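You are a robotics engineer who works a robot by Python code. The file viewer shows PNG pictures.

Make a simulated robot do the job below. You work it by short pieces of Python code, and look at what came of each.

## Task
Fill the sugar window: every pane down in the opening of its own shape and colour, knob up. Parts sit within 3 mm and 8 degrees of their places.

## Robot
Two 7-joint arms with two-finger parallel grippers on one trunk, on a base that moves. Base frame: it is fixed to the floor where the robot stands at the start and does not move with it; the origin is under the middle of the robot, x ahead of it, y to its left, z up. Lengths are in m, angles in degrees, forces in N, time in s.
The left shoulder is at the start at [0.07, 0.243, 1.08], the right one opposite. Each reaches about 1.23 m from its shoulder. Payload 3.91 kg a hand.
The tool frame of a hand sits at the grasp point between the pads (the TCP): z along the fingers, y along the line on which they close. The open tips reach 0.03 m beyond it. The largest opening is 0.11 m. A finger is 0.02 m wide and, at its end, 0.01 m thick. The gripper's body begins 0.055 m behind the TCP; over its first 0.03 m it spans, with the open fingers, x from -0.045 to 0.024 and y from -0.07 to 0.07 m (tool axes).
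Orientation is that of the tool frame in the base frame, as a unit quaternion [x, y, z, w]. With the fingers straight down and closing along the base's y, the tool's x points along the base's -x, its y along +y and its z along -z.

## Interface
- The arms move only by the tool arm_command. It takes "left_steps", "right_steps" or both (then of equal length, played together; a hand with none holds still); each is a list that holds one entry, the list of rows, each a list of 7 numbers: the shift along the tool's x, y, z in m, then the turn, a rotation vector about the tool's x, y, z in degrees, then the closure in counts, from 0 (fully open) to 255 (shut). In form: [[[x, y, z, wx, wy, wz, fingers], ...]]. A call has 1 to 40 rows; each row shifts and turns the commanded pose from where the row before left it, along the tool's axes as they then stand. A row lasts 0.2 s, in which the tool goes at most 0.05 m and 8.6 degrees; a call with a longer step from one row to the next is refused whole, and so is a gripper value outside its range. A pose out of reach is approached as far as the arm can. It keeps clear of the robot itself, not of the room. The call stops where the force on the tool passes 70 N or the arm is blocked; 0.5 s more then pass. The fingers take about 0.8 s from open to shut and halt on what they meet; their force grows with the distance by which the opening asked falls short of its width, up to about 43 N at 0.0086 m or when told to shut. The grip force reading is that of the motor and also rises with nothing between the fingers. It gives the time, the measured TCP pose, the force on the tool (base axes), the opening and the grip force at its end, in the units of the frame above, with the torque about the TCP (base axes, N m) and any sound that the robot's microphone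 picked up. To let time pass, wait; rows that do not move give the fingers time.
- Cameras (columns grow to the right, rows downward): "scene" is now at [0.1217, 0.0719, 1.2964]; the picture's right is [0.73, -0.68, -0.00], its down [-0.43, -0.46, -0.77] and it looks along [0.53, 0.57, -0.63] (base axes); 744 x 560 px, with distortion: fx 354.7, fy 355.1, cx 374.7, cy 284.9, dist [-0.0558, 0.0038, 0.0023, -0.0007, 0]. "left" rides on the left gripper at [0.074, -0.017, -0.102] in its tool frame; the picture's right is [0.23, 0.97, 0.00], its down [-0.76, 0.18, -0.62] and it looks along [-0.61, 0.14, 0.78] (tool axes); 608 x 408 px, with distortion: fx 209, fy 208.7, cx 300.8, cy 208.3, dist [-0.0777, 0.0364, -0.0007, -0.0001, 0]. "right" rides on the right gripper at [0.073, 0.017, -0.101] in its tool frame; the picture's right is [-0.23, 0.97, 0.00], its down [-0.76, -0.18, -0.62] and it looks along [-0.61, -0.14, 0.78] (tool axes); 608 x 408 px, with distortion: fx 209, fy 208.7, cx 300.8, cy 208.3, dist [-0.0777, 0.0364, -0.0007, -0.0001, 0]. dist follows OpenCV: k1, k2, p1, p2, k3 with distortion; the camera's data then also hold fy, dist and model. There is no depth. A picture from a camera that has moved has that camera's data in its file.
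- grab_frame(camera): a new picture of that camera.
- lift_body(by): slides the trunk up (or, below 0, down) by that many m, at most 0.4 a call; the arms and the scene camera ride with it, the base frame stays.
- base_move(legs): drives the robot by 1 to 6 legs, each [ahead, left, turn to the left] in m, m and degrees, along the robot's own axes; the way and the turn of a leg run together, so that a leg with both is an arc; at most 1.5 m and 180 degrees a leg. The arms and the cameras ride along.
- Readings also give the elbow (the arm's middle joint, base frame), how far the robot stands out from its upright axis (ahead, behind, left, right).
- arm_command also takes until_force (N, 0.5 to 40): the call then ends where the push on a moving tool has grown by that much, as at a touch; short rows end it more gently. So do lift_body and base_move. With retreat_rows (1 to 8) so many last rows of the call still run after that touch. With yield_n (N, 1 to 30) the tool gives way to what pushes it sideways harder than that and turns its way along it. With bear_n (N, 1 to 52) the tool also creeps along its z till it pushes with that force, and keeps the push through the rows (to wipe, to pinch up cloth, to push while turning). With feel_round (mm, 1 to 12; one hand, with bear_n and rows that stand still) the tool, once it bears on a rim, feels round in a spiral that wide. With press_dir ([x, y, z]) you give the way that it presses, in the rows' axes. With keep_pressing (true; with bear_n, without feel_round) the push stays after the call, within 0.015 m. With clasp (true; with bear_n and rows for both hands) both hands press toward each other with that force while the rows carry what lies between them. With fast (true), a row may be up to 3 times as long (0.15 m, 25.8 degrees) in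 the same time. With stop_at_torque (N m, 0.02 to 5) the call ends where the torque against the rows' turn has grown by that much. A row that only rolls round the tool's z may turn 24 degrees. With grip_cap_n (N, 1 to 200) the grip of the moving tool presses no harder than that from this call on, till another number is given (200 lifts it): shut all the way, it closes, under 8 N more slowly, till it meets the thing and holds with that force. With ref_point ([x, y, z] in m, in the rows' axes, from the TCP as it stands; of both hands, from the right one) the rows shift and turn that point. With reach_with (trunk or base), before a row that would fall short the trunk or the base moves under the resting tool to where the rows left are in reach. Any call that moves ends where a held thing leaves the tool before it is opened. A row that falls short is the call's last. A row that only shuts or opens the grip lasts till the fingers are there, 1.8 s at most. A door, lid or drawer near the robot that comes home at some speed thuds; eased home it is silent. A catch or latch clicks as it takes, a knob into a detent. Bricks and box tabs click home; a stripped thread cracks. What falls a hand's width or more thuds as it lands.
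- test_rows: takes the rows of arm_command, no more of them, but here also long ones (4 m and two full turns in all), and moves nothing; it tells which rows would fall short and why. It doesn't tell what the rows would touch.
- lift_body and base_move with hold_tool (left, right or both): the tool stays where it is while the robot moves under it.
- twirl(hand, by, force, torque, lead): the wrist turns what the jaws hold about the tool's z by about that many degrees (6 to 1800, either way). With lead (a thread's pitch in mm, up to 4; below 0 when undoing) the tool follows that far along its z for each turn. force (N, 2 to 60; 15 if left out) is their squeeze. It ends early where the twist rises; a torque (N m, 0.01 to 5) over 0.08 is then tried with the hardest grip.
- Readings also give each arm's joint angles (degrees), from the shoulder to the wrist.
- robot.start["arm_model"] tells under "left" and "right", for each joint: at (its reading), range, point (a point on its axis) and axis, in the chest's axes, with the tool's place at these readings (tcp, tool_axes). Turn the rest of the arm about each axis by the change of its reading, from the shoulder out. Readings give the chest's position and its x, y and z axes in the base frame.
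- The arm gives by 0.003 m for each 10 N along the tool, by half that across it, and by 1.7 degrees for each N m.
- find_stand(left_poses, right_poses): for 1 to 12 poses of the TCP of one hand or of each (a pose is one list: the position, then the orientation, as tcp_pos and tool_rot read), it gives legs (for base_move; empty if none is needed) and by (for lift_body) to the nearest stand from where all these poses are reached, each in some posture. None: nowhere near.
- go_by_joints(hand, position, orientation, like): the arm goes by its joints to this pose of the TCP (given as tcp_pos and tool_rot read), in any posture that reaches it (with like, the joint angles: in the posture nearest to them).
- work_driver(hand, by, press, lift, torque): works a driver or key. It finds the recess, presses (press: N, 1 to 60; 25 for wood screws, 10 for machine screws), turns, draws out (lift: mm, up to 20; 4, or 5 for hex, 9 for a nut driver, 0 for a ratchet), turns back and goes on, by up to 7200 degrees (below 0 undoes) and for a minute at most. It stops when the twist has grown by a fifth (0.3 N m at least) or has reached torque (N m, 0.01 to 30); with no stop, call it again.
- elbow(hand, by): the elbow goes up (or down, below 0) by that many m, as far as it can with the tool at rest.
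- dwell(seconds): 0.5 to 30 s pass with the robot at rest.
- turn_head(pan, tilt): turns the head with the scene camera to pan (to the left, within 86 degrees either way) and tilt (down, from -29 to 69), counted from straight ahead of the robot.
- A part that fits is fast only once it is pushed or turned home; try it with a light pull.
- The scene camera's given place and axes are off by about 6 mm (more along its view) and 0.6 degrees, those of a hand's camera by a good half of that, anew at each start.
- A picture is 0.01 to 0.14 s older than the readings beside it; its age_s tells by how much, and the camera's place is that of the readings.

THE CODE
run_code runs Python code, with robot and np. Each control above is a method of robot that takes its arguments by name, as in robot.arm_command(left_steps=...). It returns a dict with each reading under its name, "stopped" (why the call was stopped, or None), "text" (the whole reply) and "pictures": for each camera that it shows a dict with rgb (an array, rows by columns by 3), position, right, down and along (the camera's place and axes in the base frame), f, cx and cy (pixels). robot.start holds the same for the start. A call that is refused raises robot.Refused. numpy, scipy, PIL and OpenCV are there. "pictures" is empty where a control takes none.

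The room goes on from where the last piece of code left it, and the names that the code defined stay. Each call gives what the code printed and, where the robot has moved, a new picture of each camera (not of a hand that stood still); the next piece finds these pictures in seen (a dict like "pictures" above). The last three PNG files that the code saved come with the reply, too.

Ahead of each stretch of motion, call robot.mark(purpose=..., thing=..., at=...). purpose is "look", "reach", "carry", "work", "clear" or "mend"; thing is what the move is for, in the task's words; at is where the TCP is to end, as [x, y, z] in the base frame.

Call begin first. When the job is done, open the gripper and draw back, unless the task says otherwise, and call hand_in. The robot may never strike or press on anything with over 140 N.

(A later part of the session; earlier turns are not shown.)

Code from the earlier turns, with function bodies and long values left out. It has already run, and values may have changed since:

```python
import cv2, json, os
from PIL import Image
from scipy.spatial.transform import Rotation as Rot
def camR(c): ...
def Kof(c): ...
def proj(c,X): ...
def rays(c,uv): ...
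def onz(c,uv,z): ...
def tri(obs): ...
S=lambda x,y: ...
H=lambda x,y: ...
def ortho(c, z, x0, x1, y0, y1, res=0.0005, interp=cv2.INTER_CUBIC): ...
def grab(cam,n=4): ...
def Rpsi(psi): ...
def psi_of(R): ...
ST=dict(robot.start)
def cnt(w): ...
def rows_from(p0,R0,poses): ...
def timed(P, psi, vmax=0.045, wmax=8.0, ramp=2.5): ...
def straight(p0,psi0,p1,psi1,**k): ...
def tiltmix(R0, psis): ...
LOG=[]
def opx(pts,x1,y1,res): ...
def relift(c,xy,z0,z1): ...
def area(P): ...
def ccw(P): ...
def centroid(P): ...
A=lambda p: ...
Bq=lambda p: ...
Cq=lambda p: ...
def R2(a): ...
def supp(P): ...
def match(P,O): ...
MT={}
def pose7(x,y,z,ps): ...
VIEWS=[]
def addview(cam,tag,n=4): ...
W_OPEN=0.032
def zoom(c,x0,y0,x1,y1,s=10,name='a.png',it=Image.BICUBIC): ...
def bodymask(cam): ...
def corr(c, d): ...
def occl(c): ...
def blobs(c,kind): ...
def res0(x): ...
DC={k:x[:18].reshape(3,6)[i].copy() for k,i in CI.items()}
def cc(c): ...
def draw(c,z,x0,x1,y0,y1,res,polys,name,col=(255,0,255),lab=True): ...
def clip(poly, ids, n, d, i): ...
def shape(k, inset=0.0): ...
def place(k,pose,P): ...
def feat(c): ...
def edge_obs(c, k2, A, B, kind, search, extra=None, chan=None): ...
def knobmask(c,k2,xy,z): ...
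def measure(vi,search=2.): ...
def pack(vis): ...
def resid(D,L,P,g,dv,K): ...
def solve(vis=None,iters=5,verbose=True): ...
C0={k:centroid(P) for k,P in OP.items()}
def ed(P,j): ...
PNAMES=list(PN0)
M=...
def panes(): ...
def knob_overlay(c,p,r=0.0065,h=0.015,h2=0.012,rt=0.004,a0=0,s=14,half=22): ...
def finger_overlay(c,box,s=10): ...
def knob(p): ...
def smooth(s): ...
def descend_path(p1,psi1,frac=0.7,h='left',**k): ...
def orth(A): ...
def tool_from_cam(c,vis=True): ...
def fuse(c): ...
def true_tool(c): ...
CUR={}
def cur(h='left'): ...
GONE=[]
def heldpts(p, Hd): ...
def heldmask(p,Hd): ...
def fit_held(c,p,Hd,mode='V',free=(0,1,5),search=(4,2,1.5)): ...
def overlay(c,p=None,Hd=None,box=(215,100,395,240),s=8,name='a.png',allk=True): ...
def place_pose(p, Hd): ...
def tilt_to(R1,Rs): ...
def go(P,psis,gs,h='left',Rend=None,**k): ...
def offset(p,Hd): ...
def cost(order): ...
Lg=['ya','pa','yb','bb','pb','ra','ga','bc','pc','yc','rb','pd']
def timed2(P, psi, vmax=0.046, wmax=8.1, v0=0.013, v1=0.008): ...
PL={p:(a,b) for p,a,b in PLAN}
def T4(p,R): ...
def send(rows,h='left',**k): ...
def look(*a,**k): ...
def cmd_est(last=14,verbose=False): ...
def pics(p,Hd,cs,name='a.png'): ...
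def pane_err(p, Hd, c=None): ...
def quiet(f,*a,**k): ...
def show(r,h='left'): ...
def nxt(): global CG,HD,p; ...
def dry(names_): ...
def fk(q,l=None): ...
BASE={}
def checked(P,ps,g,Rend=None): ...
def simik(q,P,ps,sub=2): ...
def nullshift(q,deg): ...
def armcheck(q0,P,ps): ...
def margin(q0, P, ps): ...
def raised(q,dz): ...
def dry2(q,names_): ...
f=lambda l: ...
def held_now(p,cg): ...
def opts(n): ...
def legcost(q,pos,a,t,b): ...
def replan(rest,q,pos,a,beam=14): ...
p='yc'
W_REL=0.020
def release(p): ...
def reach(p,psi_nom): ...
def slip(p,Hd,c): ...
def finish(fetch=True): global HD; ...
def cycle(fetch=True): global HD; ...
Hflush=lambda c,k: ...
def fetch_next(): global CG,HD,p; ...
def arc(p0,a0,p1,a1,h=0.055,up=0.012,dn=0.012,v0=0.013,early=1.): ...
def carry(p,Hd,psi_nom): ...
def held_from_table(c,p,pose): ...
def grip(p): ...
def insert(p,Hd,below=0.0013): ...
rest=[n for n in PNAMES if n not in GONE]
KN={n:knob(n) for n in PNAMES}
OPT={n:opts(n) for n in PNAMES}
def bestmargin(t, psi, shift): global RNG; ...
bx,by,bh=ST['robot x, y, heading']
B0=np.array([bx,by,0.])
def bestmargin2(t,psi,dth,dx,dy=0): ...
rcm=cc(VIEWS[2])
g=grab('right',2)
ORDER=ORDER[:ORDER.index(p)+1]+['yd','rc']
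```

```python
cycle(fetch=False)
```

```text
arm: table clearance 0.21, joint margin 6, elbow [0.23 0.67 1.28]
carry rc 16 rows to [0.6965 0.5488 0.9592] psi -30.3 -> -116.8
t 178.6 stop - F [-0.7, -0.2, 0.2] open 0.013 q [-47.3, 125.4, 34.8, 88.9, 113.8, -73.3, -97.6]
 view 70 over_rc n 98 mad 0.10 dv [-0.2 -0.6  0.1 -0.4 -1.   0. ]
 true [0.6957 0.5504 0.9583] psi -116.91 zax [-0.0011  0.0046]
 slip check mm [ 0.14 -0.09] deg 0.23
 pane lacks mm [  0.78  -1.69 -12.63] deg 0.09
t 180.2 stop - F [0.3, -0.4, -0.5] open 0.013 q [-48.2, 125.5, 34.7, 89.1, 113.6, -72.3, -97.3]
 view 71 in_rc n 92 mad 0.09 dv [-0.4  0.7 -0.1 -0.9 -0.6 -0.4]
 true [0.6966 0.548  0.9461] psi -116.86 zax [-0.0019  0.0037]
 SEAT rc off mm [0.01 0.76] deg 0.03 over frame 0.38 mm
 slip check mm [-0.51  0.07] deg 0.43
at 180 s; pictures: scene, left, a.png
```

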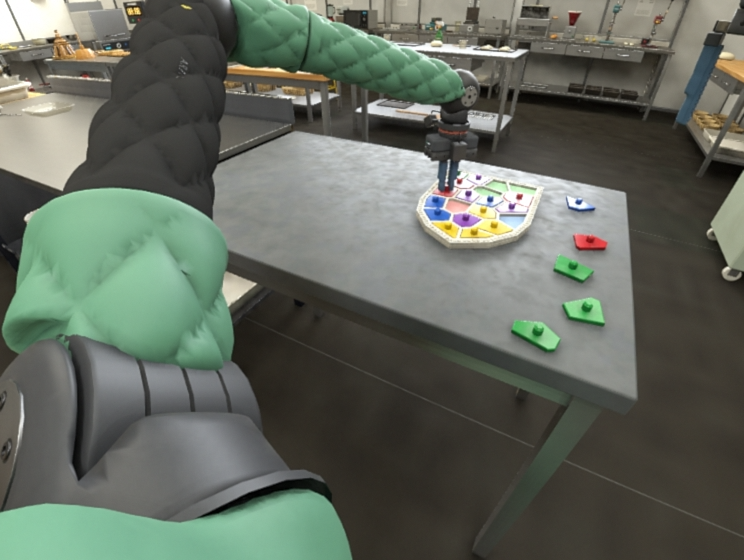

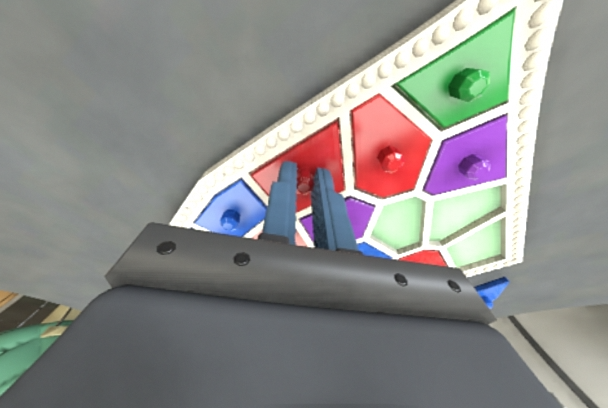

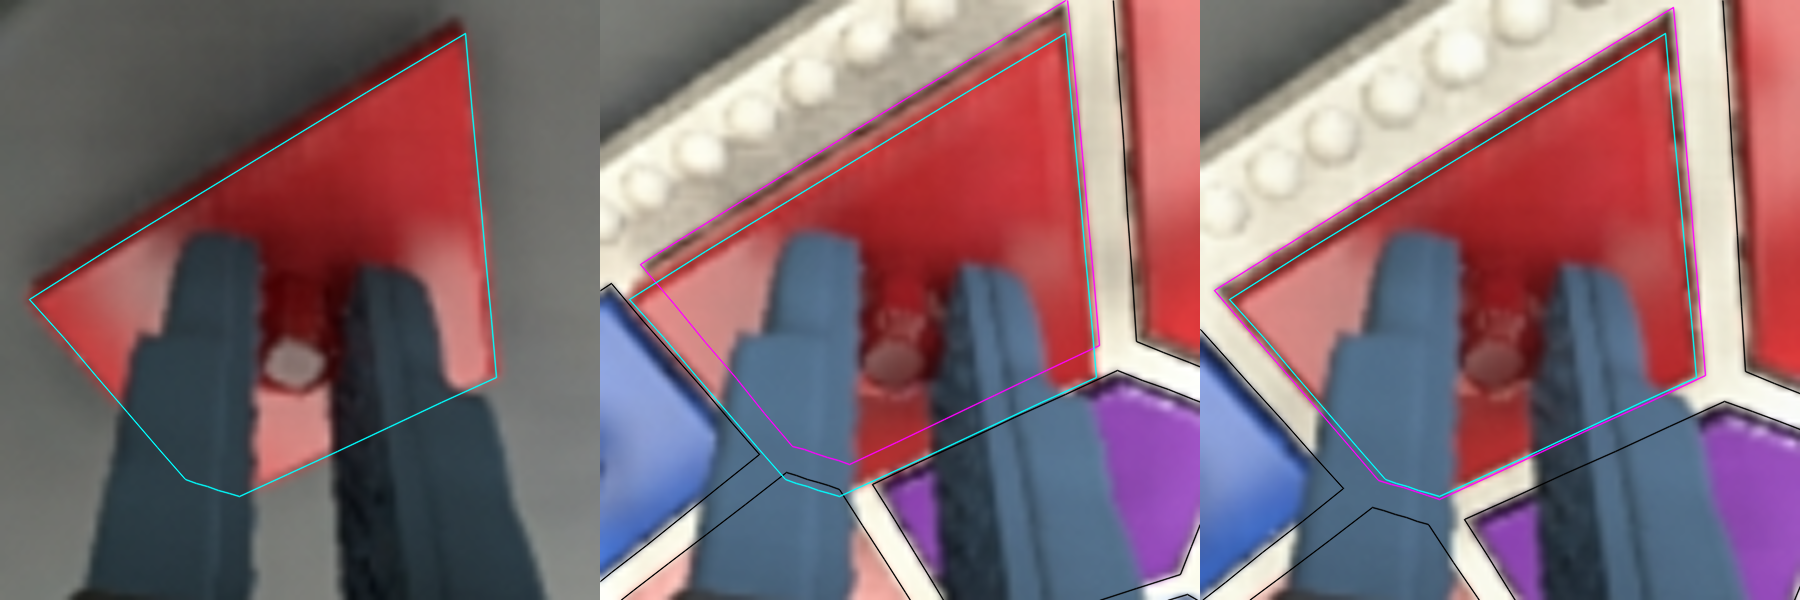

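```python
import inspect
print(ST['text'])
print({n:(np.round(knob(n),4),round(float(M['P'][PN.index(n),2]),1) if 'PN' in globals() else None,MT[n]) for n in ['bd','rd','gd','gc','gb']})
print({n:OPT[n] for n in ['bd','rd','gd','gc','gb']})
print(BASE if 'BASE' in globals() else None, Lg)
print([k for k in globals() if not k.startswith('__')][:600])
```

```text
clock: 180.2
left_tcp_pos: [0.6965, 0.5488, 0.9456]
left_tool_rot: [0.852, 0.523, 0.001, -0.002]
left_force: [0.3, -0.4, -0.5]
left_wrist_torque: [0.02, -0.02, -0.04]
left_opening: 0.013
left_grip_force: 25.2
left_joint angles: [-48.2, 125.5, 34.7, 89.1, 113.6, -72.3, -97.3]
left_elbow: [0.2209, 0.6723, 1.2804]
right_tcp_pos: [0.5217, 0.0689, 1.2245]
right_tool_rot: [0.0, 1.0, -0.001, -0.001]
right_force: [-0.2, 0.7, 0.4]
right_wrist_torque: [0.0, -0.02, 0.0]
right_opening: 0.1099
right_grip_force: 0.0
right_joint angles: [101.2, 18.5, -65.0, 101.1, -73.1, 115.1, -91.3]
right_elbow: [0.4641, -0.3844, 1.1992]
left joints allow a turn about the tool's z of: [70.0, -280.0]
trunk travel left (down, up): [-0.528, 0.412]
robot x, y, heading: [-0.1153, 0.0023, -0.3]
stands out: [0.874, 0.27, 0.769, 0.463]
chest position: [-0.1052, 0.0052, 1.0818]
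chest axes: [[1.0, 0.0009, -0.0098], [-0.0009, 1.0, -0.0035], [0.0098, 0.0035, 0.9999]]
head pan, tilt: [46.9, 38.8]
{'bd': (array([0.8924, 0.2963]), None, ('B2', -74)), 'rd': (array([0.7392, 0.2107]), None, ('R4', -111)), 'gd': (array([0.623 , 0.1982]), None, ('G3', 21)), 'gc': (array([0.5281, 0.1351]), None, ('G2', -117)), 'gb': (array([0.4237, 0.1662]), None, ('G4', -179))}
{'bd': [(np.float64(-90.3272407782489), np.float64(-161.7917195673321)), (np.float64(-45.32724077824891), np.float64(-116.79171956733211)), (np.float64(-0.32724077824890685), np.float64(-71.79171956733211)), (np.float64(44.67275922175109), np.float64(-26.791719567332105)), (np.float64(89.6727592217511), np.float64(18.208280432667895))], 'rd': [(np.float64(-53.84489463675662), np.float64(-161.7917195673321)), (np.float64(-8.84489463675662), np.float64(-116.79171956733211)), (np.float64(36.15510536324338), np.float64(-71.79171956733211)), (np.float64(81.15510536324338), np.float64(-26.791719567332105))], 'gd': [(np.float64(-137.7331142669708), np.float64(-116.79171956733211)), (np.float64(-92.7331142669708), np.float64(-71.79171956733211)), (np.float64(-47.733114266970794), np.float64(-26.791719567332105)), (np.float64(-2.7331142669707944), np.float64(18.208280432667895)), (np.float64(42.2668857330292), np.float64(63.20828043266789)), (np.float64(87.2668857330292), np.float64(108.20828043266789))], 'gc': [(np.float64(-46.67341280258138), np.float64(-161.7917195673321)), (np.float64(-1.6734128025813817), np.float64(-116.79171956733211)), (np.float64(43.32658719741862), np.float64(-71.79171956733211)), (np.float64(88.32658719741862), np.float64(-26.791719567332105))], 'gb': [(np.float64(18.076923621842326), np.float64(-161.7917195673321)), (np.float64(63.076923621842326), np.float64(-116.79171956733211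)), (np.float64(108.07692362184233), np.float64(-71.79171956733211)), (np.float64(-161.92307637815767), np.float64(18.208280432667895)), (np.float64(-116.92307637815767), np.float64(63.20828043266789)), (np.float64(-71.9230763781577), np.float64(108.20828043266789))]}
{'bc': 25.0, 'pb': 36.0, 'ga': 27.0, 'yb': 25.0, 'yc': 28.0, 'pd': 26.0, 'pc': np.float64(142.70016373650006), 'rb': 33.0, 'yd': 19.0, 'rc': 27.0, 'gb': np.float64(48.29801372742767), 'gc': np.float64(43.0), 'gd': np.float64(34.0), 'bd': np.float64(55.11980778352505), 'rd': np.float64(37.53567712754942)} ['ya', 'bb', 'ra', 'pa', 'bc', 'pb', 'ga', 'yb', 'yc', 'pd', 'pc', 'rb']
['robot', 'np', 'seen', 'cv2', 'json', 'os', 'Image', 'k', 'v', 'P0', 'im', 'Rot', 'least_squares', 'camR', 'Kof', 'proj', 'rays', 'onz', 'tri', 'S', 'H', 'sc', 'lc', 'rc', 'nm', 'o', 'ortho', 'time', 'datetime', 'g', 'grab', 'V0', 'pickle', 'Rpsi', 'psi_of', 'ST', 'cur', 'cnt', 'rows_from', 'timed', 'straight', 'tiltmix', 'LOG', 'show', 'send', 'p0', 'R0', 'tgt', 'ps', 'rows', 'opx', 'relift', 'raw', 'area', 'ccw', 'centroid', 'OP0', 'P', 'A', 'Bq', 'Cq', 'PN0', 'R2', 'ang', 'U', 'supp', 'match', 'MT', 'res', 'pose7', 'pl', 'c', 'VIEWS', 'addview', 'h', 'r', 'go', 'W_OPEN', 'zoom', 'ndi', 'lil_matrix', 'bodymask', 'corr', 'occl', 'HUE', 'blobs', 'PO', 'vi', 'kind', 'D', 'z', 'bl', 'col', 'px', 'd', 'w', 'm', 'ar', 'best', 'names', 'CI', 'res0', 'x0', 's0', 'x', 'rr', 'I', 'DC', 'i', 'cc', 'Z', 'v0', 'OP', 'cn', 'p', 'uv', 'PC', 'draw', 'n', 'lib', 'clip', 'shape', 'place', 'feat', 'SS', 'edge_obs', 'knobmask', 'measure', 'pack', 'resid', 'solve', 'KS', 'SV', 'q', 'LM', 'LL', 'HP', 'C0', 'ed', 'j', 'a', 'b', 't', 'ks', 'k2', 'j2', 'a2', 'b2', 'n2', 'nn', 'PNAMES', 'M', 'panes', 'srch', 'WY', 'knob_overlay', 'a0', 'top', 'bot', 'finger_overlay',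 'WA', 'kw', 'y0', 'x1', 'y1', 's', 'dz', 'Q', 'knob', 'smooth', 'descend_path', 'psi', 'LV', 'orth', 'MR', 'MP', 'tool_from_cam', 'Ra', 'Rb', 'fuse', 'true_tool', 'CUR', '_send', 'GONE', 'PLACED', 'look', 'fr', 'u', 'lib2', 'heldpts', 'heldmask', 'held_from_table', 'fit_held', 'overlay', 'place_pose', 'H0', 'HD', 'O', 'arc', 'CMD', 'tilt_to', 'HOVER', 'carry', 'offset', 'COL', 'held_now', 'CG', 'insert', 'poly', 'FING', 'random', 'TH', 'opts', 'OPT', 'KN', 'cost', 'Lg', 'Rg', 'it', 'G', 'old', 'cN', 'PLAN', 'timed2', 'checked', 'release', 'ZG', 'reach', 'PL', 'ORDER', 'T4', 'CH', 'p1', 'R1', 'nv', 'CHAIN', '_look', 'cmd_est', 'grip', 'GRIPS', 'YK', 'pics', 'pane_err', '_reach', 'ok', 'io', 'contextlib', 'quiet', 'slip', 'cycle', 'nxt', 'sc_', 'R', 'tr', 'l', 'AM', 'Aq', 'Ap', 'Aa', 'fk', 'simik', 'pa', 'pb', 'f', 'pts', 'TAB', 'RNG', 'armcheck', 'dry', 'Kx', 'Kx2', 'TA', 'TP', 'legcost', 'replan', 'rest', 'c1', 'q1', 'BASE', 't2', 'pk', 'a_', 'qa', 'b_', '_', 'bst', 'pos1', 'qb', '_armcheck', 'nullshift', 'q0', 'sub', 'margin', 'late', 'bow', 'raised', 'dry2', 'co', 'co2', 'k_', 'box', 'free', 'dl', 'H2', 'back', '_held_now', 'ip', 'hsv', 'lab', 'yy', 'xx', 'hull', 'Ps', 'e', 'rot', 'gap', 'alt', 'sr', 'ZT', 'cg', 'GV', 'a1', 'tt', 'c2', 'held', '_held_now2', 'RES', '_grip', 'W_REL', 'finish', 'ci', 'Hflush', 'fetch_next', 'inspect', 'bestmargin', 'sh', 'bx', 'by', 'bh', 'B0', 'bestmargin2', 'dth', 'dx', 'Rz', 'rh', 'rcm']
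at 180 s; pictures: none, as the robot has not moved
```

```python
def fake(dx,dth):
    l=dict(ST); b=np.r_[ST['robot x, y, heading'][:2],0]; Rz=Rot.from_euler('z',dth,degrees=True).as_matrix(); h=np.radians(dth/2)
    sh=np.array([dx*np.cos(h),dx*np.sin(h),0])
    l['chest position']=list(b+sh+Rz@(np.array(ST['chest position'])-b)); l['chest axes']=(Rz@np.array(ST['chest axes']).T).T.tolist(); return l
pos,R=cur(); a=psi_of(R); q=np.array(ST['left_joint angles'])
P=np.linspace(pos,pos+[0,0,.05],4)[1:]; q1=simik(q,P,[a]*3)[-1][0]
KN.update({n:knob(n) for n in['bd','rd','gd','gc','gb']})
ST0=ST
try:
    for dx,dth in((-.04,-18),(-.02,-18),(0,-18),(0,-15),(0,-20)):
        ST=ST0; ST=fake(dx,dth); x,Rr,pts,ax=fk(q1)
        print(dx,dth,'hand',x.round(3),psi_of(Rr))
        Lg0=Lg; Lg=['bd']
        b=replan(['bd','rd','gd','gc','gb'],q1,x,psi_of(Rr),8); Lg=Lg0
        print('  ',round(b[0],1),[(n,round(u),round(v)) for n,u,v in b[4]])
        qq,pp,aa=q1,x,psi_of(Rr); out=[]
        for n,u,v in b[4]:
            for t,bb_ in((np.r_[KN[n],.9395],u),(np.r_[C0[MT[n][0]],.947],v)):
                P,ps=arc(pp,aa,t,bb_); w,mg,(qn,pt)=armcheck(qq,P,ps); out.append('%s %d w%.2f m%.0f'%(n,len(P),w,mg)); qq,pp,aa=qn,t,bb_
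        print('  ',' | '.join(out))
finally: ST=ST0
```

```text
-0.04 -18 hand [0.786 0.277 0.996] -134.8568764782108
6.791636228561401
   -64.9 [('bd', -90, -162), ('gb', -117, 63), ('gc', 43, -72), ('gd', -48, -27), ('rd', 81, -27)]
   bd 9 w0.21 m8 | bd 12 w0.22 m9 | gb 11 w0.21 m6 | gb 25 w0.22 m6 | gc 13 w0.21 m15 | gc 18 w0.22 m16 | gd 11 w0.21 m19 | gd 11 w0.22 m14 | rd 16 w0.21 m8 | rd 16 w0.22 m8
-0.02 -18 hand [0.806 0.274 0.996] -134.8568764782108
7.7258710861206055
   -62.7 [('bd', -45, -117), ('gc', -47, -162), ('gd', -138, -117), ('gb', -72, 108), ('rd', 81, -27)]
   bd 14 w0.21 m11 | bd 12 w0.22 m11 | gc 12 w0.21 m16 | gc 18 w0.22 m16 | gd 11 w0.21 m22 | gd 11 w0.22 m17 | gb 14 w0.21 m3 | gb 25 w0.22 m4 | rd 10 w0.21 m6 | rd 16 w0.22 m6
0 -18 hand [0.825 0.27  0.996] -134.8568764782108
6.0445733070373535
   -56.2 [('bd', -45, -117), ('gc', -47, -162), ('gd', -93, -72), ('gb', -72, 108), ('rd', 81, -27)]
   bd 14 w0.21 m12 | bd 12 w0.22 m13 | gc 12 w0.21 m14 | gc 18 w0.22 m14 | gd 12 w0.21 m24 | gd 11 w0.22 m22 | gb 14 w0.21 m1 | gb 25 w0.22 m1 | rd 10 w0.21 m7 | rd 16 w0.22 m7
0 -15 hand [0.81  0.319 0.996] -131.8568764782108
7.9767138957977295
   -63.3 [('bd', -90, -162), ('gd', -138, -117), ('gc', -47, -162), ('gb', -162, 18), ('rd', 81, -27)]
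   bd 9 w0.21 m10 | bd 12 w0.22 m11 | gd 8 w0.21 m24 | gd 11 w0.22 m15 | gc 14 w0.21 m12 | gc 18 w0.22 m13 | gb 14 w0.21 m2 | gb 25 w0.22 m3 | rd 11 w0.21 m6 | rd 16 w0.22 m6
0 -20 hand [0.834 0.237 0.996] -136.8568764782108
8.119443655014038
   -51.8 [('bd', 0, -72), ('gc', -47, -162), ('gd', -138, -117), ('rd', -9, -117), ('gb', -117, 63)]
   bd 20 w0.21 m11 | bd 12 w0.22 m12 | gc 10 w0.21 m13 | gc 18 w0.22 m13 | gd 11 w0.21 m25 | gd 11 w0.22 m25 | rd 16 w0.21 m9 | rd 16 w0.22 m9 | gb 12 w0.21 m-0 | gb 25 w0.22 m1
at 180 s; pictures: none, as the robot has not moved
```

```python
release(p)
CUR['left']=cmd_est(); p0,R0=cur(); a0=psi_of(R0)
robot.mark(purpose='clear',thing='red pane',at=(p0+[0,0,.056]).round(4).tolist())
P=p0+np.array([[0,0,z] for z in(.010,.028,.046,.056)])
r=go(P,[a0]*4,[cnt(W_REL),cnt(W_REL),cnt(W_OPEN),cnt(W_OPEN)]); assert r['stopped'] is None
c=look('up_rc')
robot.mark(purpose='reach',thing='blue pane',at=np.r_[knob('bd'),.9385].round(4).tolist())
r=robot.base_move(legs=[[-0.04,0,-18]]); ST.update(r); LOG.append({a:b for a,b in r.items() if a!='pictures'}); print(r['text'])
for c in VIEWS: c.pop('ch',None)
CUR.clear()
```

```text
t 181.0 stop - F [-1.2, 0.3, -0.3] open 0.0199 q [-48.3, 125.5, 34.7, 88.9, 113.7, -72.4, -97.5]
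t 182.2 stop - F [-0.4, 0.6, 0.0] open 0.032 q [-45.0, 125.8, 35.6, 87.9, 115.2, -76.6, -98.2]
 view 72 up_rc n 135 mad 0.09 dv [ 0.4  0.6  1.  -2.1  0.9  0.2]
 true [0.6972 0.5481 1.0005] psi -116.87 zax [-0.0017  0.0006]
clock: 184.0
left_tcp_pos: [0.7888, 0.2744, 1.001]
left_tool_rot: [0.924, 0.383, 0.002, -0.002]
left_force: [0.8, -0.4, -0.1]
left_wrist_torque: [-0.03, 0.02, -0.01]
left_opening: 0.032
left_grip_force: 0.2
left_joint angles: [-45.0, 125.9, 35.6, 87.9, 115.3, -76.6, -98.2]
left_elbow: [0.3587, 0.54, 1.2984]
right_tcp_pos: [0.4722, -0.1266, 1.2251]
right_tool_rot: [0.157, 0.988, -0.001, -0.001]
right_force: [-0.4, 0.3, -0.4]
right_wrist_torque: [-0.02, -0.03, -0.01]
right_opening: 0.1099
right_grip_force: 0.0
right_joint angles: [101.2, 18.6, -65.0, 101.2, -73.1, 115.1, -91.3]
right_elbow: [0.2765, -0.5379, 1.2024]
trunk travel left (down, up): [-0.528, 0.412]
robot x, y, heading: [-0.154, 0.0072, -18.0]
stands out: [0.875, 0.27, 0.766, 0.464]
chest position: [-0.1446, 0.0065, 1.0827]
chest axes: [[0.9508, -0.3097, -0.0096], [0.3097, 0.9508, -0.003], [0.01, -0.0001, 0.9999]]
head pan, tilt: [46.9, 38.8]
at 184 s; pictures: scene, right, left
```

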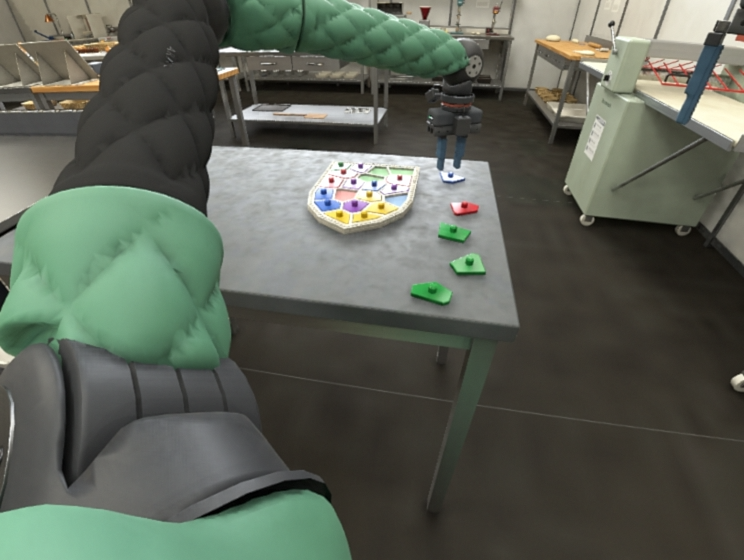

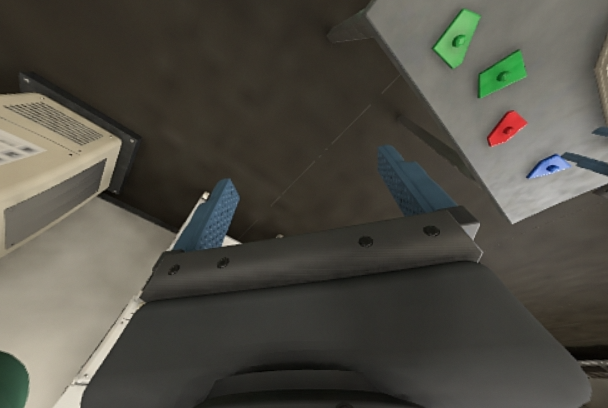

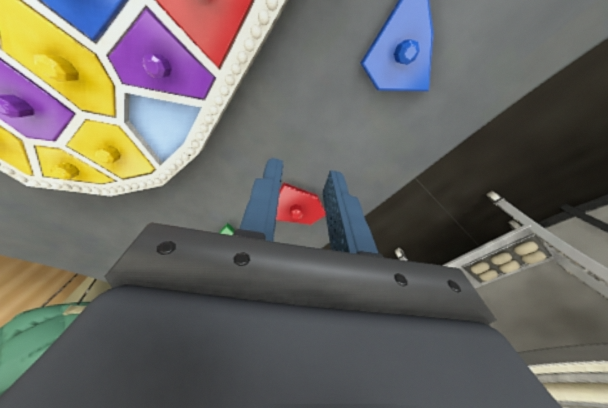

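```python
c=look('turned')
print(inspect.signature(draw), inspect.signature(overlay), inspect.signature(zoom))
def mapover(c,fn='a.png',sc=3,box=None):
    k=corr(c,c['dv']); im=cv2.resize(np.clip(c['rgb'],0,255).astype(np.uint8),None,fx=sc,fy=sc,interpolation=cv2.INTER_CUBIC)
    def pl_(Q,z,col):
        Q=np.array(Q); D=np.concatenate([np.linspace(Q[i],Q[(i+1)%len(Q)],8) for i in range(len(Q))]); X=np.c_[D,np.full(len(D),z)]
        dep=(X-k['position'])@k['along']
        if dep.min()<.02: return
        uv=proj(k,X)
        if np.abs(uv).max()>2000: return
        cv2.polylines(im,[np.round(((uv+.5)*sc-.5)*16).astype(np.int32)],True,col,1,cv2.LINE_AA,4)
    for kk in C0: pl_(shape(kk),M['g'][1],(0,0,0))
    PP=panes()
    for n in PNAMES:
        if n not in GONE: pl_(PP[n],M['g'][0],(0,255,255))
    if box: im=im[box[1]*sc:box[3]*sc,box[0]*sc:box[2]*sc]
    Image.fromarray(im).save(fn)
try:
    mapover(c,box=(0,0,480,260),sc=4)
except Exception as e:
    import traceback; traceback.print_exc(); print(type(panes()), shape('B2'))
```

```text
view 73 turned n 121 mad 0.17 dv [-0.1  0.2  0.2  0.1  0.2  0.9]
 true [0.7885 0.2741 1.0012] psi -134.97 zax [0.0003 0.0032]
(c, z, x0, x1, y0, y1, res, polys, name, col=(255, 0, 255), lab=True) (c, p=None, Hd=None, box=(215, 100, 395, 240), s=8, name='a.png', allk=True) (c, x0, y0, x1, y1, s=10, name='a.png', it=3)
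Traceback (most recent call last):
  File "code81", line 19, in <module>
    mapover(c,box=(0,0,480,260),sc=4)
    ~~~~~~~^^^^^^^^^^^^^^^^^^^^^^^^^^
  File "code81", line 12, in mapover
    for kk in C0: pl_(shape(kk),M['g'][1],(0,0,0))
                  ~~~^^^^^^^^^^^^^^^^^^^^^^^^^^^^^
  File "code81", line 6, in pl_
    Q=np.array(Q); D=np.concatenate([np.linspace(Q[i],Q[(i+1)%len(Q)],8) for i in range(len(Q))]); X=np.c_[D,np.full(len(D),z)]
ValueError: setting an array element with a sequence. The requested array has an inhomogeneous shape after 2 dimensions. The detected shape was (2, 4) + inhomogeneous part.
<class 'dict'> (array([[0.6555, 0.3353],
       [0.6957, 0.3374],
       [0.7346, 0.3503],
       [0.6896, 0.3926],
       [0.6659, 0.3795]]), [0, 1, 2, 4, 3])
at 184 s; pictures: none, as the robot has not moved
```

```python
print(panes()['bd'])
def mapover(c,fn='a.png',sc=3,box=None,seated=False):
    k=corr(c,c['dv']); im=cv2.resize(np.clip(c['rgb'],0,255).astype(np.uint8),None,fx=sc,fy=sc,interpolation=cv2.INTER_CUBIC)
    def pl_(Q,z,col):
        if isinstance(Q,tuple): Q=Q[0]
        Q=np.array(Q)[:,:2]; D=np.concatenate([np.linspace(Q[i],Q[(i+1)%len(Q)],8) for i in range(len(Q))]); X=np.c_[D,np.full(len(D),z)]
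        dep=(X-k['position'])@k['along']
        if dep.min()<.02: return
        uv=proj(k,X)
        if np.abs(uv).max()>2000: return
        cv2.polylines(im,[np.round(((uv+.5)*sc-.5)*16).astype(np.int32)],True,col,1,cv2.LINE_AA,4)
    for kk in C0: pl_(shape(kk),M['g'][1],(0,0,0))
    PP=panes()
    for n in PNAMES:
        if n not in GONE: pl_(PP[n],M['g'][0],(0,255,255))
    if box: im=im[box[1]*sc:box[3]*sc,box[0]*sc:box[2]*sc]
    Image.fromarray(im).save(fn)
mapover(c,box=(0,0,480,260),sc=4)
```

```text
[[0.9043 0.2587]
 [0.9143 0.2954]
 [0.9144 0.3338]
 [0.8632 0.306 ]
 [0.8678 0.2811]]
at 184 s; pictures: a.png
```

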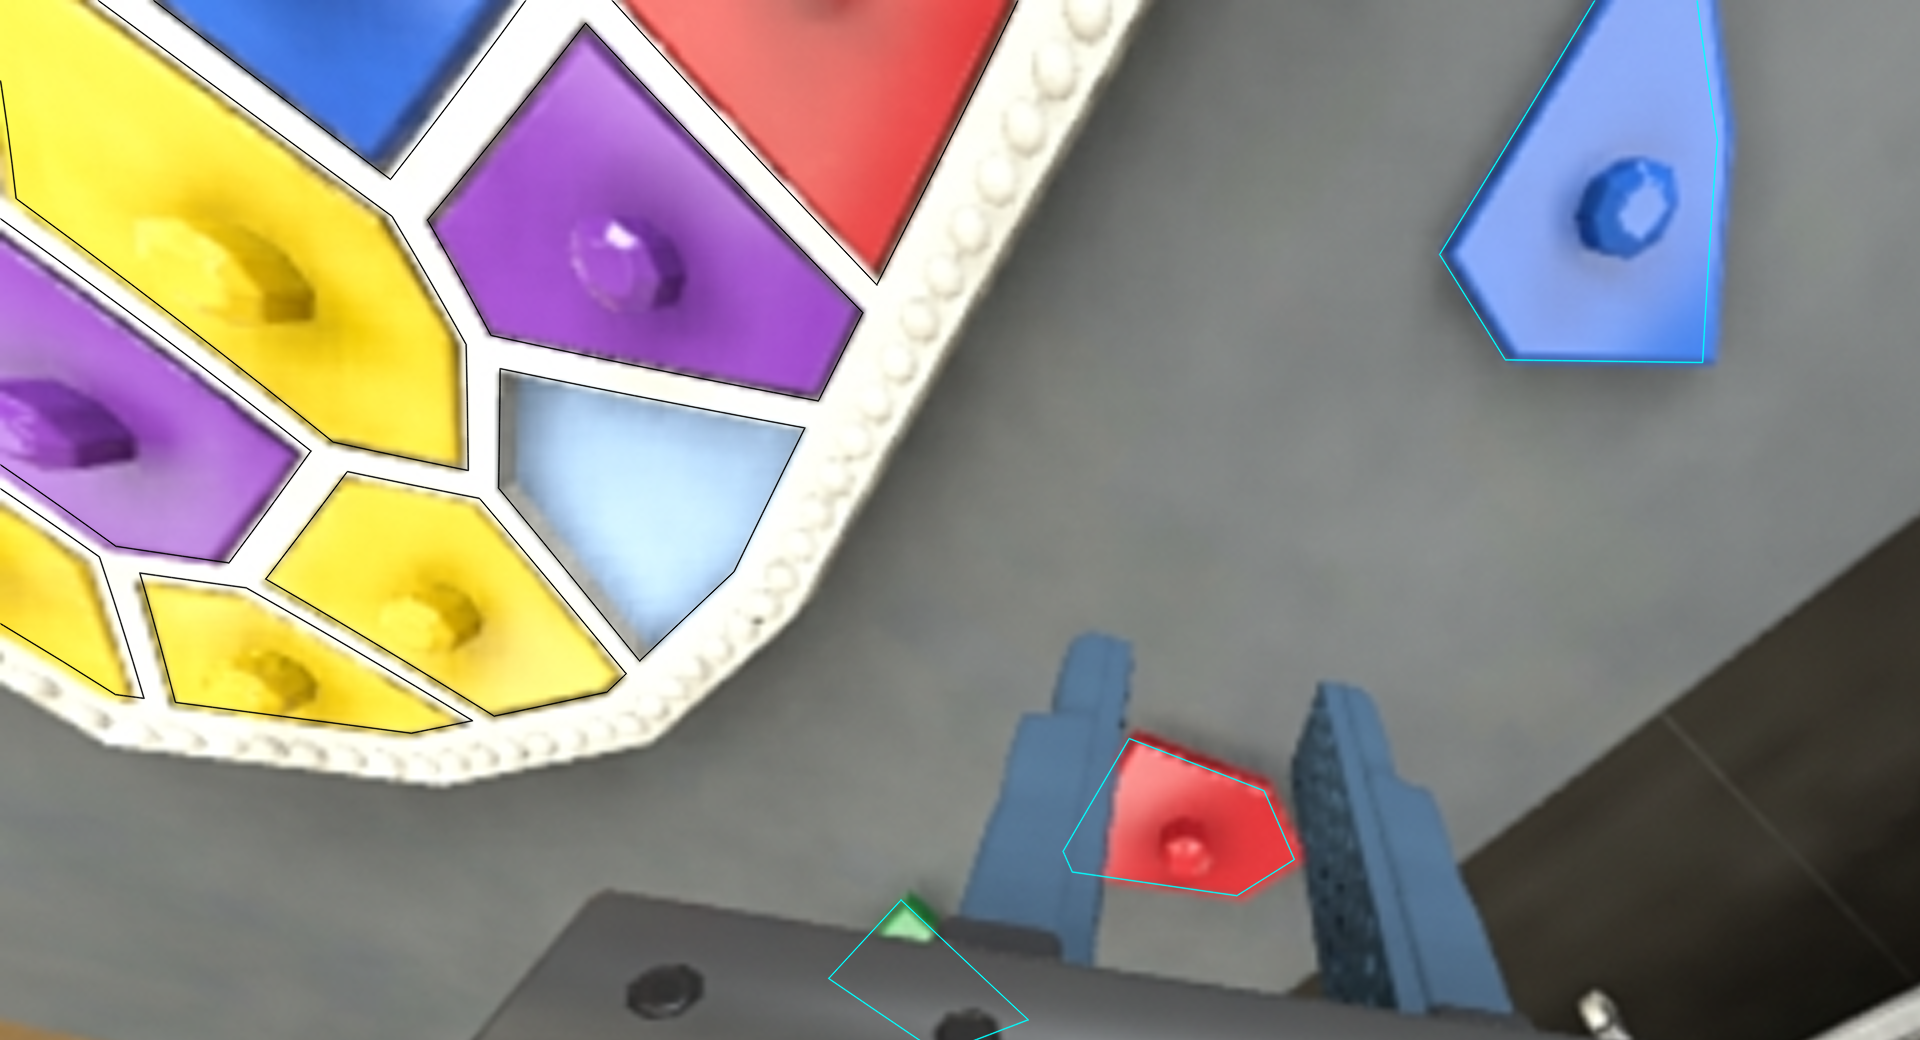

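```python
vi=len(VIEWS)-1; print({n:(knob(n),M['P'][PNAMES.index(n),2].round(1)) for n in('bd','rd','gd','gc','gb')})
for s_ in(7,5,3,1.5):
    measure(vi,s_); solve(iters=4,verbose=False); D=M['D']; I=D['vi']==vi
    print(s_,I.sum(),'mad %.2f'%(1.48*np.median(abs(M['r'][I]))),(c['dv']*1e3).round(1),knob('bd'),M['P'][PNAMES.index('bd'),2].round(1),knob('rd'))
CUR['left']=true_tool(c)
mapover(c,box=(0,0,480,260),sc=4)
```

```text
{'bd': (array([0.8927, 0.2962]), np.float64(71.7)), 'rd': (array([0.7393, 0.2107]), np.float64(108.0)), 'gd': (array([0.623 , 0.1982]), np.float64(-21.0)), 'gc': (array([0.5281, 0.1351]), np.float64(115.1)), 'gb': (array([0.4237, 0.1663]), np.float64(179.6))}
7 120 mad 0.17 [-0.1  0.2  0.2  0.   0.2  0.9] [0.8927 0.2962] 71.7 [0.7393 0.2107]
5 121 mad 0.17 [-0.1  0.2  0.2  0.1  0.2  0.9] [0.8927 0.2962] 71.7 [0.7393 0.2107]
3 121 mad 0.17 [-0.1  0.2  0.2  0.1  0.2  0.9] [0.8927 0.2962] 71.7 [0.7393 0.2107]
1.5 121 mad 0.17 [-0.1  0.2  0.2  0.1  0.2  0.9] [0.8927 0.2962] 71.7 [0.7393 0.2107]
at 184 s; pictures: a.png
```

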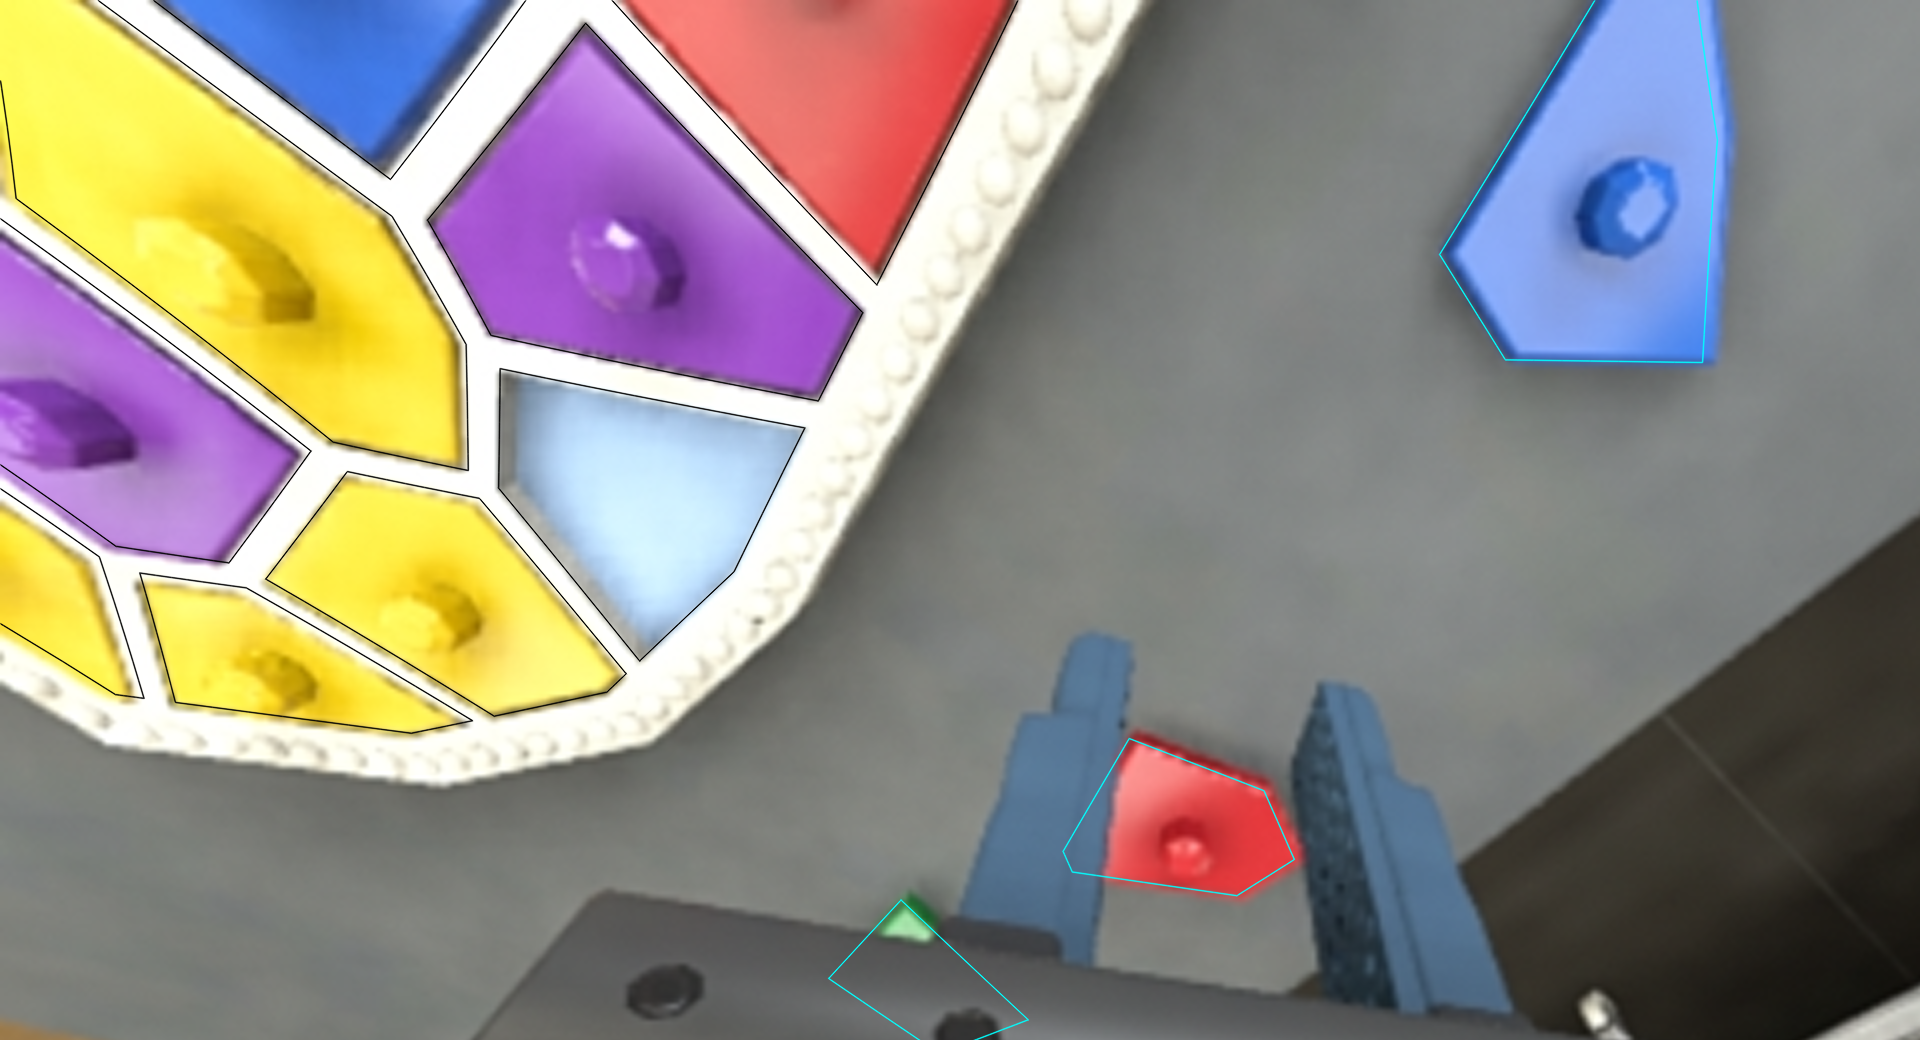

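```python
D=M['D']; print({k:(v.shape,v.dtype) for k,v in D.items()}); print(M.keys())
for k in D:
    print(k,D[k][-3:])
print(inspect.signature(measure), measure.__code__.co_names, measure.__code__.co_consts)
print(c.keys())
```

```text
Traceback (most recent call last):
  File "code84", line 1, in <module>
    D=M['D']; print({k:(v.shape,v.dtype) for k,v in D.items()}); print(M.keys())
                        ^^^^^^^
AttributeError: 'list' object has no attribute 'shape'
at 184 s; pictures: none, as the robot has not moved
```

```python
D=M['D']; print({k:(len(v),type(v).__name__) for k,v in D.items()}); print(M.keys())
for k in D:
    print(k,D[k][-3:])
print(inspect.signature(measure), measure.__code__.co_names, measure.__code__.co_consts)
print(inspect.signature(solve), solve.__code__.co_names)
print(c.keys())
```

```text
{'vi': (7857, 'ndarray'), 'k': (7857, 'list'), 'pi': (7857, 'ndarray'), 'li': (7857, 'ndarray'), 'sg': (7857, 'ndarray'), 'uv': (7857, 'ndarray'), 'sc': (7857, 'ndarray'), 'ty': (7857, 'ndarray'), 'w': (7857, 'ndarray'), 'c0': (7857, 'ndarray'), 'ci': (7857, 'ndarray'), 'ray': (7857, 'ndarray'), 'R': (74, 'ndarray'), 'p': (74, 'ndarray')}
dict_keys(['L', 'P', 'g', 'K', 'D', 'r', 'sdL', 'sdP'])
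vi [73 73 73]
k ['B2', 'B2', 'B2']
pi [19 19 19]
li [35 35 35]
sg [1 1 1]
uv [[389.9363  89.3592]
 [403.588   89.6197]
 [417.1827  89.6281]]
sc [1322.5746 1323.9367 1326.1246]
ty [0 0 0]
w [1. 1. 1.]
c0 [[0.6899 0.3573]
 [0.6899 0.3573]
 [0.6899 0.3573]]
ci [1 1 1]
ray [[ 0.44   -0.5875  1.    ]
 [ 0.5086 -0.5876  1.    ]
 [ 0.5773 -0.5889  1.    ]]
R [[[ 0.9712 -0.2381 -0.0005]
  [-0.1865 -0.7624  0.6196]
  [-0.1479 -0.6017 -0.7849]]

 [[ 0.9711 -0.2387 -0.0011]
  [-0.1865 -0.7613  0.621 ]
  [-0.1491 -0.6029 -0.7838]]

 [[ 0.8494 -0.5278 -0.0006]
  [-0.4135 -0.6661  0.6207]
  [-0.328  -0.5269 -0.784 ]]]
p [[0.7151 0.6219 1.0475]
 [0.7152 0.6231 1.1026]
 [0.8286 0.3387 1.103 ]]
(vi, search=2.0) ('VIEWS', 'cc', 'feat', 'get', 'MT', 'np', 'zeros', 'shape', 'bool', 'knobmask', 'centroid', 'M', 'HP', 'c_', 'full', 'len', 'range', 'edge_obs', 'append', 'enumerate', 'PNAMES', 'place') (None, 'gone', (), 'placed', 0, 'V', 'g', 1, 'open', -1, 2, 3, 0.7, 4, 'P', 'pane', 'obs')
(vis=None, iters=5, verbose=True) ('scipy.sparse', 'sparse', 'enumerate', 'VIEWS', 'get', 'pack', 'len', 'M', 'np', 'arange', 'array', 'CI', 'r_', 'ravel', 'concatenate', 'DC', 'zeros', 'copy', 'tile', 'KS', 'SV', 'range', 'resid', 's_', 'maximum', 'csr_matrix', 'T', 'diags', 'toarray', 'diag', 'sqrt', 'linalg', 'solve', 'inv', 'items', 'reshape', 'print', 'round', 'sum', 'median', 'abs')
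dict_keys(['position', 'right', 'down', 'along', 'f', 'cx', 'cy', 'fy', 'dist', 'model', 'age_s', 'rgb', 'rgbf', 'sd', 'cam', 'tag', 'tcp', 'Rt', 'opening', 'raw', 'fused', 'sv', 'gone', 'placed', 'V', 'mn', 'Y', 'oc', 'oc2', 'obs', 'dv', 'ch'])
at 184 s; pictures: none, as the robot has not moved
```

```python
for n in('bd','rd','gd','gc','gb'):
    i=PNAMES.index(n); I=D['pi']==i; print(n,'sd',M['sdP'][i])
    for v in np.unique(D['vi'][I]):
        J=I&(D['vi']==v); print('  ',v,VIEWS[v]['tag'],VIEWS[v]['cam'],J.sum(),'rms %.2f'%np.sqrt((M['r'][J]**2).mean()),'med %.2f'%np.median(abs(M['r'][J])), 'dist %.2f'%np.linalg.norm(VIEWS[v]['position'][:2]-knob(n)))
J=(D['pi']==PNAMES.index('bd'))&(D['vi']==73); print(np.c_[D['li'][J],D['ty'][J],D['uv'][J],M['r'][J]].round(2))
print(M['g'],M['K'])
```

```text
bd sd [0.0002 0.0002 0.1895]
   1 start left 3 rms 0.12 med 0.13 dist 0.58
   3 back scene 2 rms 0.26 med 0.26 dist 0.92
   18 over_bb left 10 rms 0.20 med 0.09 dist 0.39
   19 in_bb left 10 rms 0.25 med 0.06 dist 0.39
   62 over_rb left 9 rms 0.18 med 0.14 dist 0.20
   63 in_rb left 8 rms 0.19 med 0.15 dist 0.20
   70 over_rc left 4 rms 0.08 med 0.08 dist 0.37
   71 in_rc left 4 rms 0.12 med 0.07 dist 0.37
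   72 up_rc left 5 rms 0.17 med 0.04 dist 0.37
   73 turned left 15 rms 0.37 med 0.12 dist 0.08
rd sd [0.0003 0.0002 0.2196]
   0 start scene 7 rms 0.50 med 0.29 dist 0.63
   1 start left 8 rms 0.22 med 0.09 dist 0.56
   2 start right 7 rms 0.26 med 0.26 dist 0.21
   3 back scene 6 rms 0.36 med 0.28 dist 0.75
   4 back left 7 rms 0.25 med 0.17 dist 0.62
   5 back right 3 rms 0.16 med 0.15 dist 0.32
   20 at_ra left 3 rms 0.40 med 0.10 dist 0.71
   21 grip_ra left 3 rms 0.68 med 0.24 dist 0.71
   34 over_yb left 14 rms 0.20 med 0.15 dist 0.26
   35 in_yb left 14 rms 0.17 med 0.09 dist 0.27
   56 at_pd left 9 rms 0.17 med 0.06 dist 0.35
   57 grip_pd left 9 rms 0.20 med 0.16 dist 0.35
   64 at_yd left 6 rms 0.19 med 0.14 dist 0.31
   65 grip_yd left 6 rms 0.09 med 0.05 dist 0.31
   73 turned left 5 rms 0.21 med 0.09 dist 0.16
gd sd [0.0001 0.0001 0.1436]
   0 start scene 10 rms 0.56 med 0.19 dist 0.52
   2 start right 12 rms 0.16 med 0.13 dist 0.13
   3 back scene 6 rms 0.35 med 0.04 dist 0.63
   4 back left 7 rms 0.16 med 0.08 dist 0.57
   5 back right 8 rms 0.28 med 0.12 dist 0.21
   6 hover_ba left 8 rms 0.15 med 0.11 dist 0.48
   14 over_ya left 7 rms 0.31 med 0.05 dist 0.24
   15 in_ya left 6 rms 0.08 med 0.07 dist 0.24
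   30 over_bc left 11 rms 0.38 med 0.29 dist 0.32
   31 in_bc left 12 rms 0.27 med 0.21 dist 0.32
   34 over_yb left 9 rms 0.14 med 0.09 dist 0.18
   35 in_yb left 9 rms 0.18 med 0.09 dist 0.18
   56 at_pd left 9 rms 0.46 med 0.51 dist 0.25
   57 grip_pd left 9 rms 0.42 med 0.37 dist 0.25
   58 over_pd left 8 rms 0.16 med 0.08 dist 0.42
   59 in_pd left 8 rms 0.27 med 0.16 dist 0.42
gc sd [0.0003 0.0003 0.3777]
   0 start scene 12 rms 0.54 med 0.35 dist 0.41
   2 start right 8 rms 0.23 med 0.23 dist 0.06
   3 back scene 9 rms 0.35 med 0.23 dist 0.53
   5 back right 12 rms 0.21 med 0.15 dist 0.09
   7 low_ba left 6 rms 0.68 med 0.49 dist 0.56
   8 at_ba left 6 rms 0.91 med 0.60 dist 0.55
   9 grip_ba left 6 rms 1.07 med 0.83 dist 0.55
   10 over_ba left 12 rms 0.29 med 0.20 dist 0.40
   11 in_ba left 11 rms 0.35 med 0.28 dist 0.40
   12 at_ya left 4 rms 0.94 med 0.81 dist 0.63
   13 grip_ya left 2 rms 0.86 med 0.78 dist 0.63
   16 at_bb left 7 rms 0.42 med 0.31 dist 0.52
   17 grip_bb left 8 rms 0.55 med 0.27 dist 0.52
   26 over_pa left 7 rms 0.23 med 0.24 dist 0.36
   27 in_pa left 7 rms 0.37 med 0.17 dist 0.36
   58 over_pd left 1 rms 0.17 med 0.17 dist 0.52
gb sd [0.0003 0.0003 0.3621]
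   0 start scene 12 rms 0.26 med 0.22 dist 0.32
   3 back scene 10 rms 0.29 med 0.26 dist 0.43
   5 back right 9 rms 0.13 med 0.11 dist 0.08
   36 at_pc left 3 rms 0.25 med 0.08 dist 0.68
   37 grip_pc left 3 rms 0.23 med 0.22 dist 0.68
   54 over_pb left 13 rms 0.42 med 0.32 dist 0.36
   55 in_pb left 14 rms 0.52 med 0.39 dist 0.36
   64 at_yd left 4 rms 0.22 med 0.15 dist 0.18
   65 grip_yd left 4 rms 0.15 med 0.14 dist 0.18
   67 in_yd left 1 rms 0.11 med 0.11 dist 0.34
   68 at_rc left 3 rms 0.06 med 0.06 dist 0.17
   69 grip_rc left 5 rms 0.07 med 0.03 dist 0.17
[[  5.     0.   429.35  78.22  -0.06]
 [  5.     0.   430.27  63.54  -0.2 ]
 [  5.     0.   431.62  47.56  -0.12]
 [  6.     0.   431.77  23.49   0.1 ]
 [  6.     0.   430.59  15.54   0.  ]
 [  6.     0.   429.43   8.16  -0.19]
 [ 34.     0.   391.63  15.43  -0.71]
 [ 34.     0.   380.94  33.02  -0.79]
 [ 34.     0.   371.59  48.17  -0.79]
 [ 36.     0.   366.05  69.03  -0.11]
 [ 36.     0.   371.15  77.09  -0.21]
 [ 36.     0.   375.53  83.99  -0.32]
 [ 35.     0.   389.94  89.36  -0.09]
 [ 35.     0.   403.59  89.62   0.02]
 [ 35.     0.   417.18  89.63  -0.12]]
[ 0.9047  0.9122  0.006   0.0014  0.2349 -0.3237 -0.3649  0.      0.      0.2534 -0.195  -0.2632 -0.1857 -0.1045 -0.0394 -0.1525 -0.2111  0.      0.    ] [[-0.  0.]
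 [-0. -0.]
 [ 0. -0.]]
at 184 s; pictures: none, as the robot has not moved
```

```python
uv=D['uv'][J]; k=corr(c,c['dv']); print(onz(k,uv,M['g'][0]).round(4)); print(panes()['bd'], M['P'][19], c['dv'])
```

```text
[[0.9092 0.266  0.9047]
 [0.9119 0.2762 0.9047]
 [0.9147 0.2863 0.9047]
 [0.9172 0.3007 0.9047]
 [0.9171 0.3055 0.9047]
 [0.917  0.3098 0.9047]
 [0.8937 0.3204 0.9047]
 [0.8841 0.3152 0.9047]
 [0.875  0.3102 0.9047]
 [0.8662 0.2994 0.9047]
 [0.8677 0.2919 0.9047]
 [0.8691 0.2852 0.9047]
 [0.8783 0.2749 0.9047]
 [0.8883 0.2687 0.9047]
 [0.8984 0.2626 0.9047]]
[[0.9043 0.2587]
 [0.9143 0.2954]
 [0.9144 0.3338]
 [0.8632 0.306 ]
 [0.8678 0.2811]] [ 0.8952  0.2959 71.6958] [-0.0001  0.0002  0.0002  0.0001  0.0002  0.0009]
at 184 s; pictures: none, as the robot has not moved
```

```python
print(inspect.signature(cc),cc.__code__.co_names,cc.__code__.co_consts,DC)
def mapover(c,fn='a.png',sc=3,box=None):
    k=cc(c); im=cv2.resize(np.clip(c['rgb'],0,255).astype(np.uint8),None,fx=sc,fy=sc,interpolation=cv2.INTER_CUBIC)
    def pl_(Q,z,col):
        if isinstance(Q,tuple): Q=Q[0]
        Q=np.array(Q)[:,:2]; D=np.concatenate([np.linspace(Q[i],Q[(i+1)%len(Q)],8) for i in range(len(Q))]); X=np.c_[D,np.full(len(D),z)]
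        dep=(X-k['position'])@k['along']
        if dep.min()<.02: return
        uv=proj(k,X)
        if np.abs(uv).max()>2000: return
        cv2.polylines(im,[np.round(((uv+.5)*sc-.5)*16).astype(np.int32)],True,col,1,cv2.LINE_AA,4)
    for kk in C0: pl_(shape(kk),M['g'][1],(0,0,0))
    PP=panes()
    for n in PNAMES:
        if n not in GONE: pl_(PP[n],M['g'][0],(0,255,255))
    if box: im=im[box[1]*sc:box[3]*sc,box[0]*sc:box[2]*sc]
    Image.fromarray(im).save(fn)
mapover(c,box=(0,0,480,260),sc=4)
```

```text
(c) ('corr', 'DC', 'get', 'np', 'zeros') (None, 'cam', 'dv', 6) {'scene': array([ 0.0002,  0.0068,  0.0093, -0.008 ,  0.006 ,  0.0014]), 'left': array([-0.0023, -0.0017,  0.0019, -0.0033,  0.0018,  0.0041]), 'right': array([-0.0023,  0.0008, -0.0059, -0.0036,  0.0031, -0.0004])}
at 184 s; pictures: a.png
```

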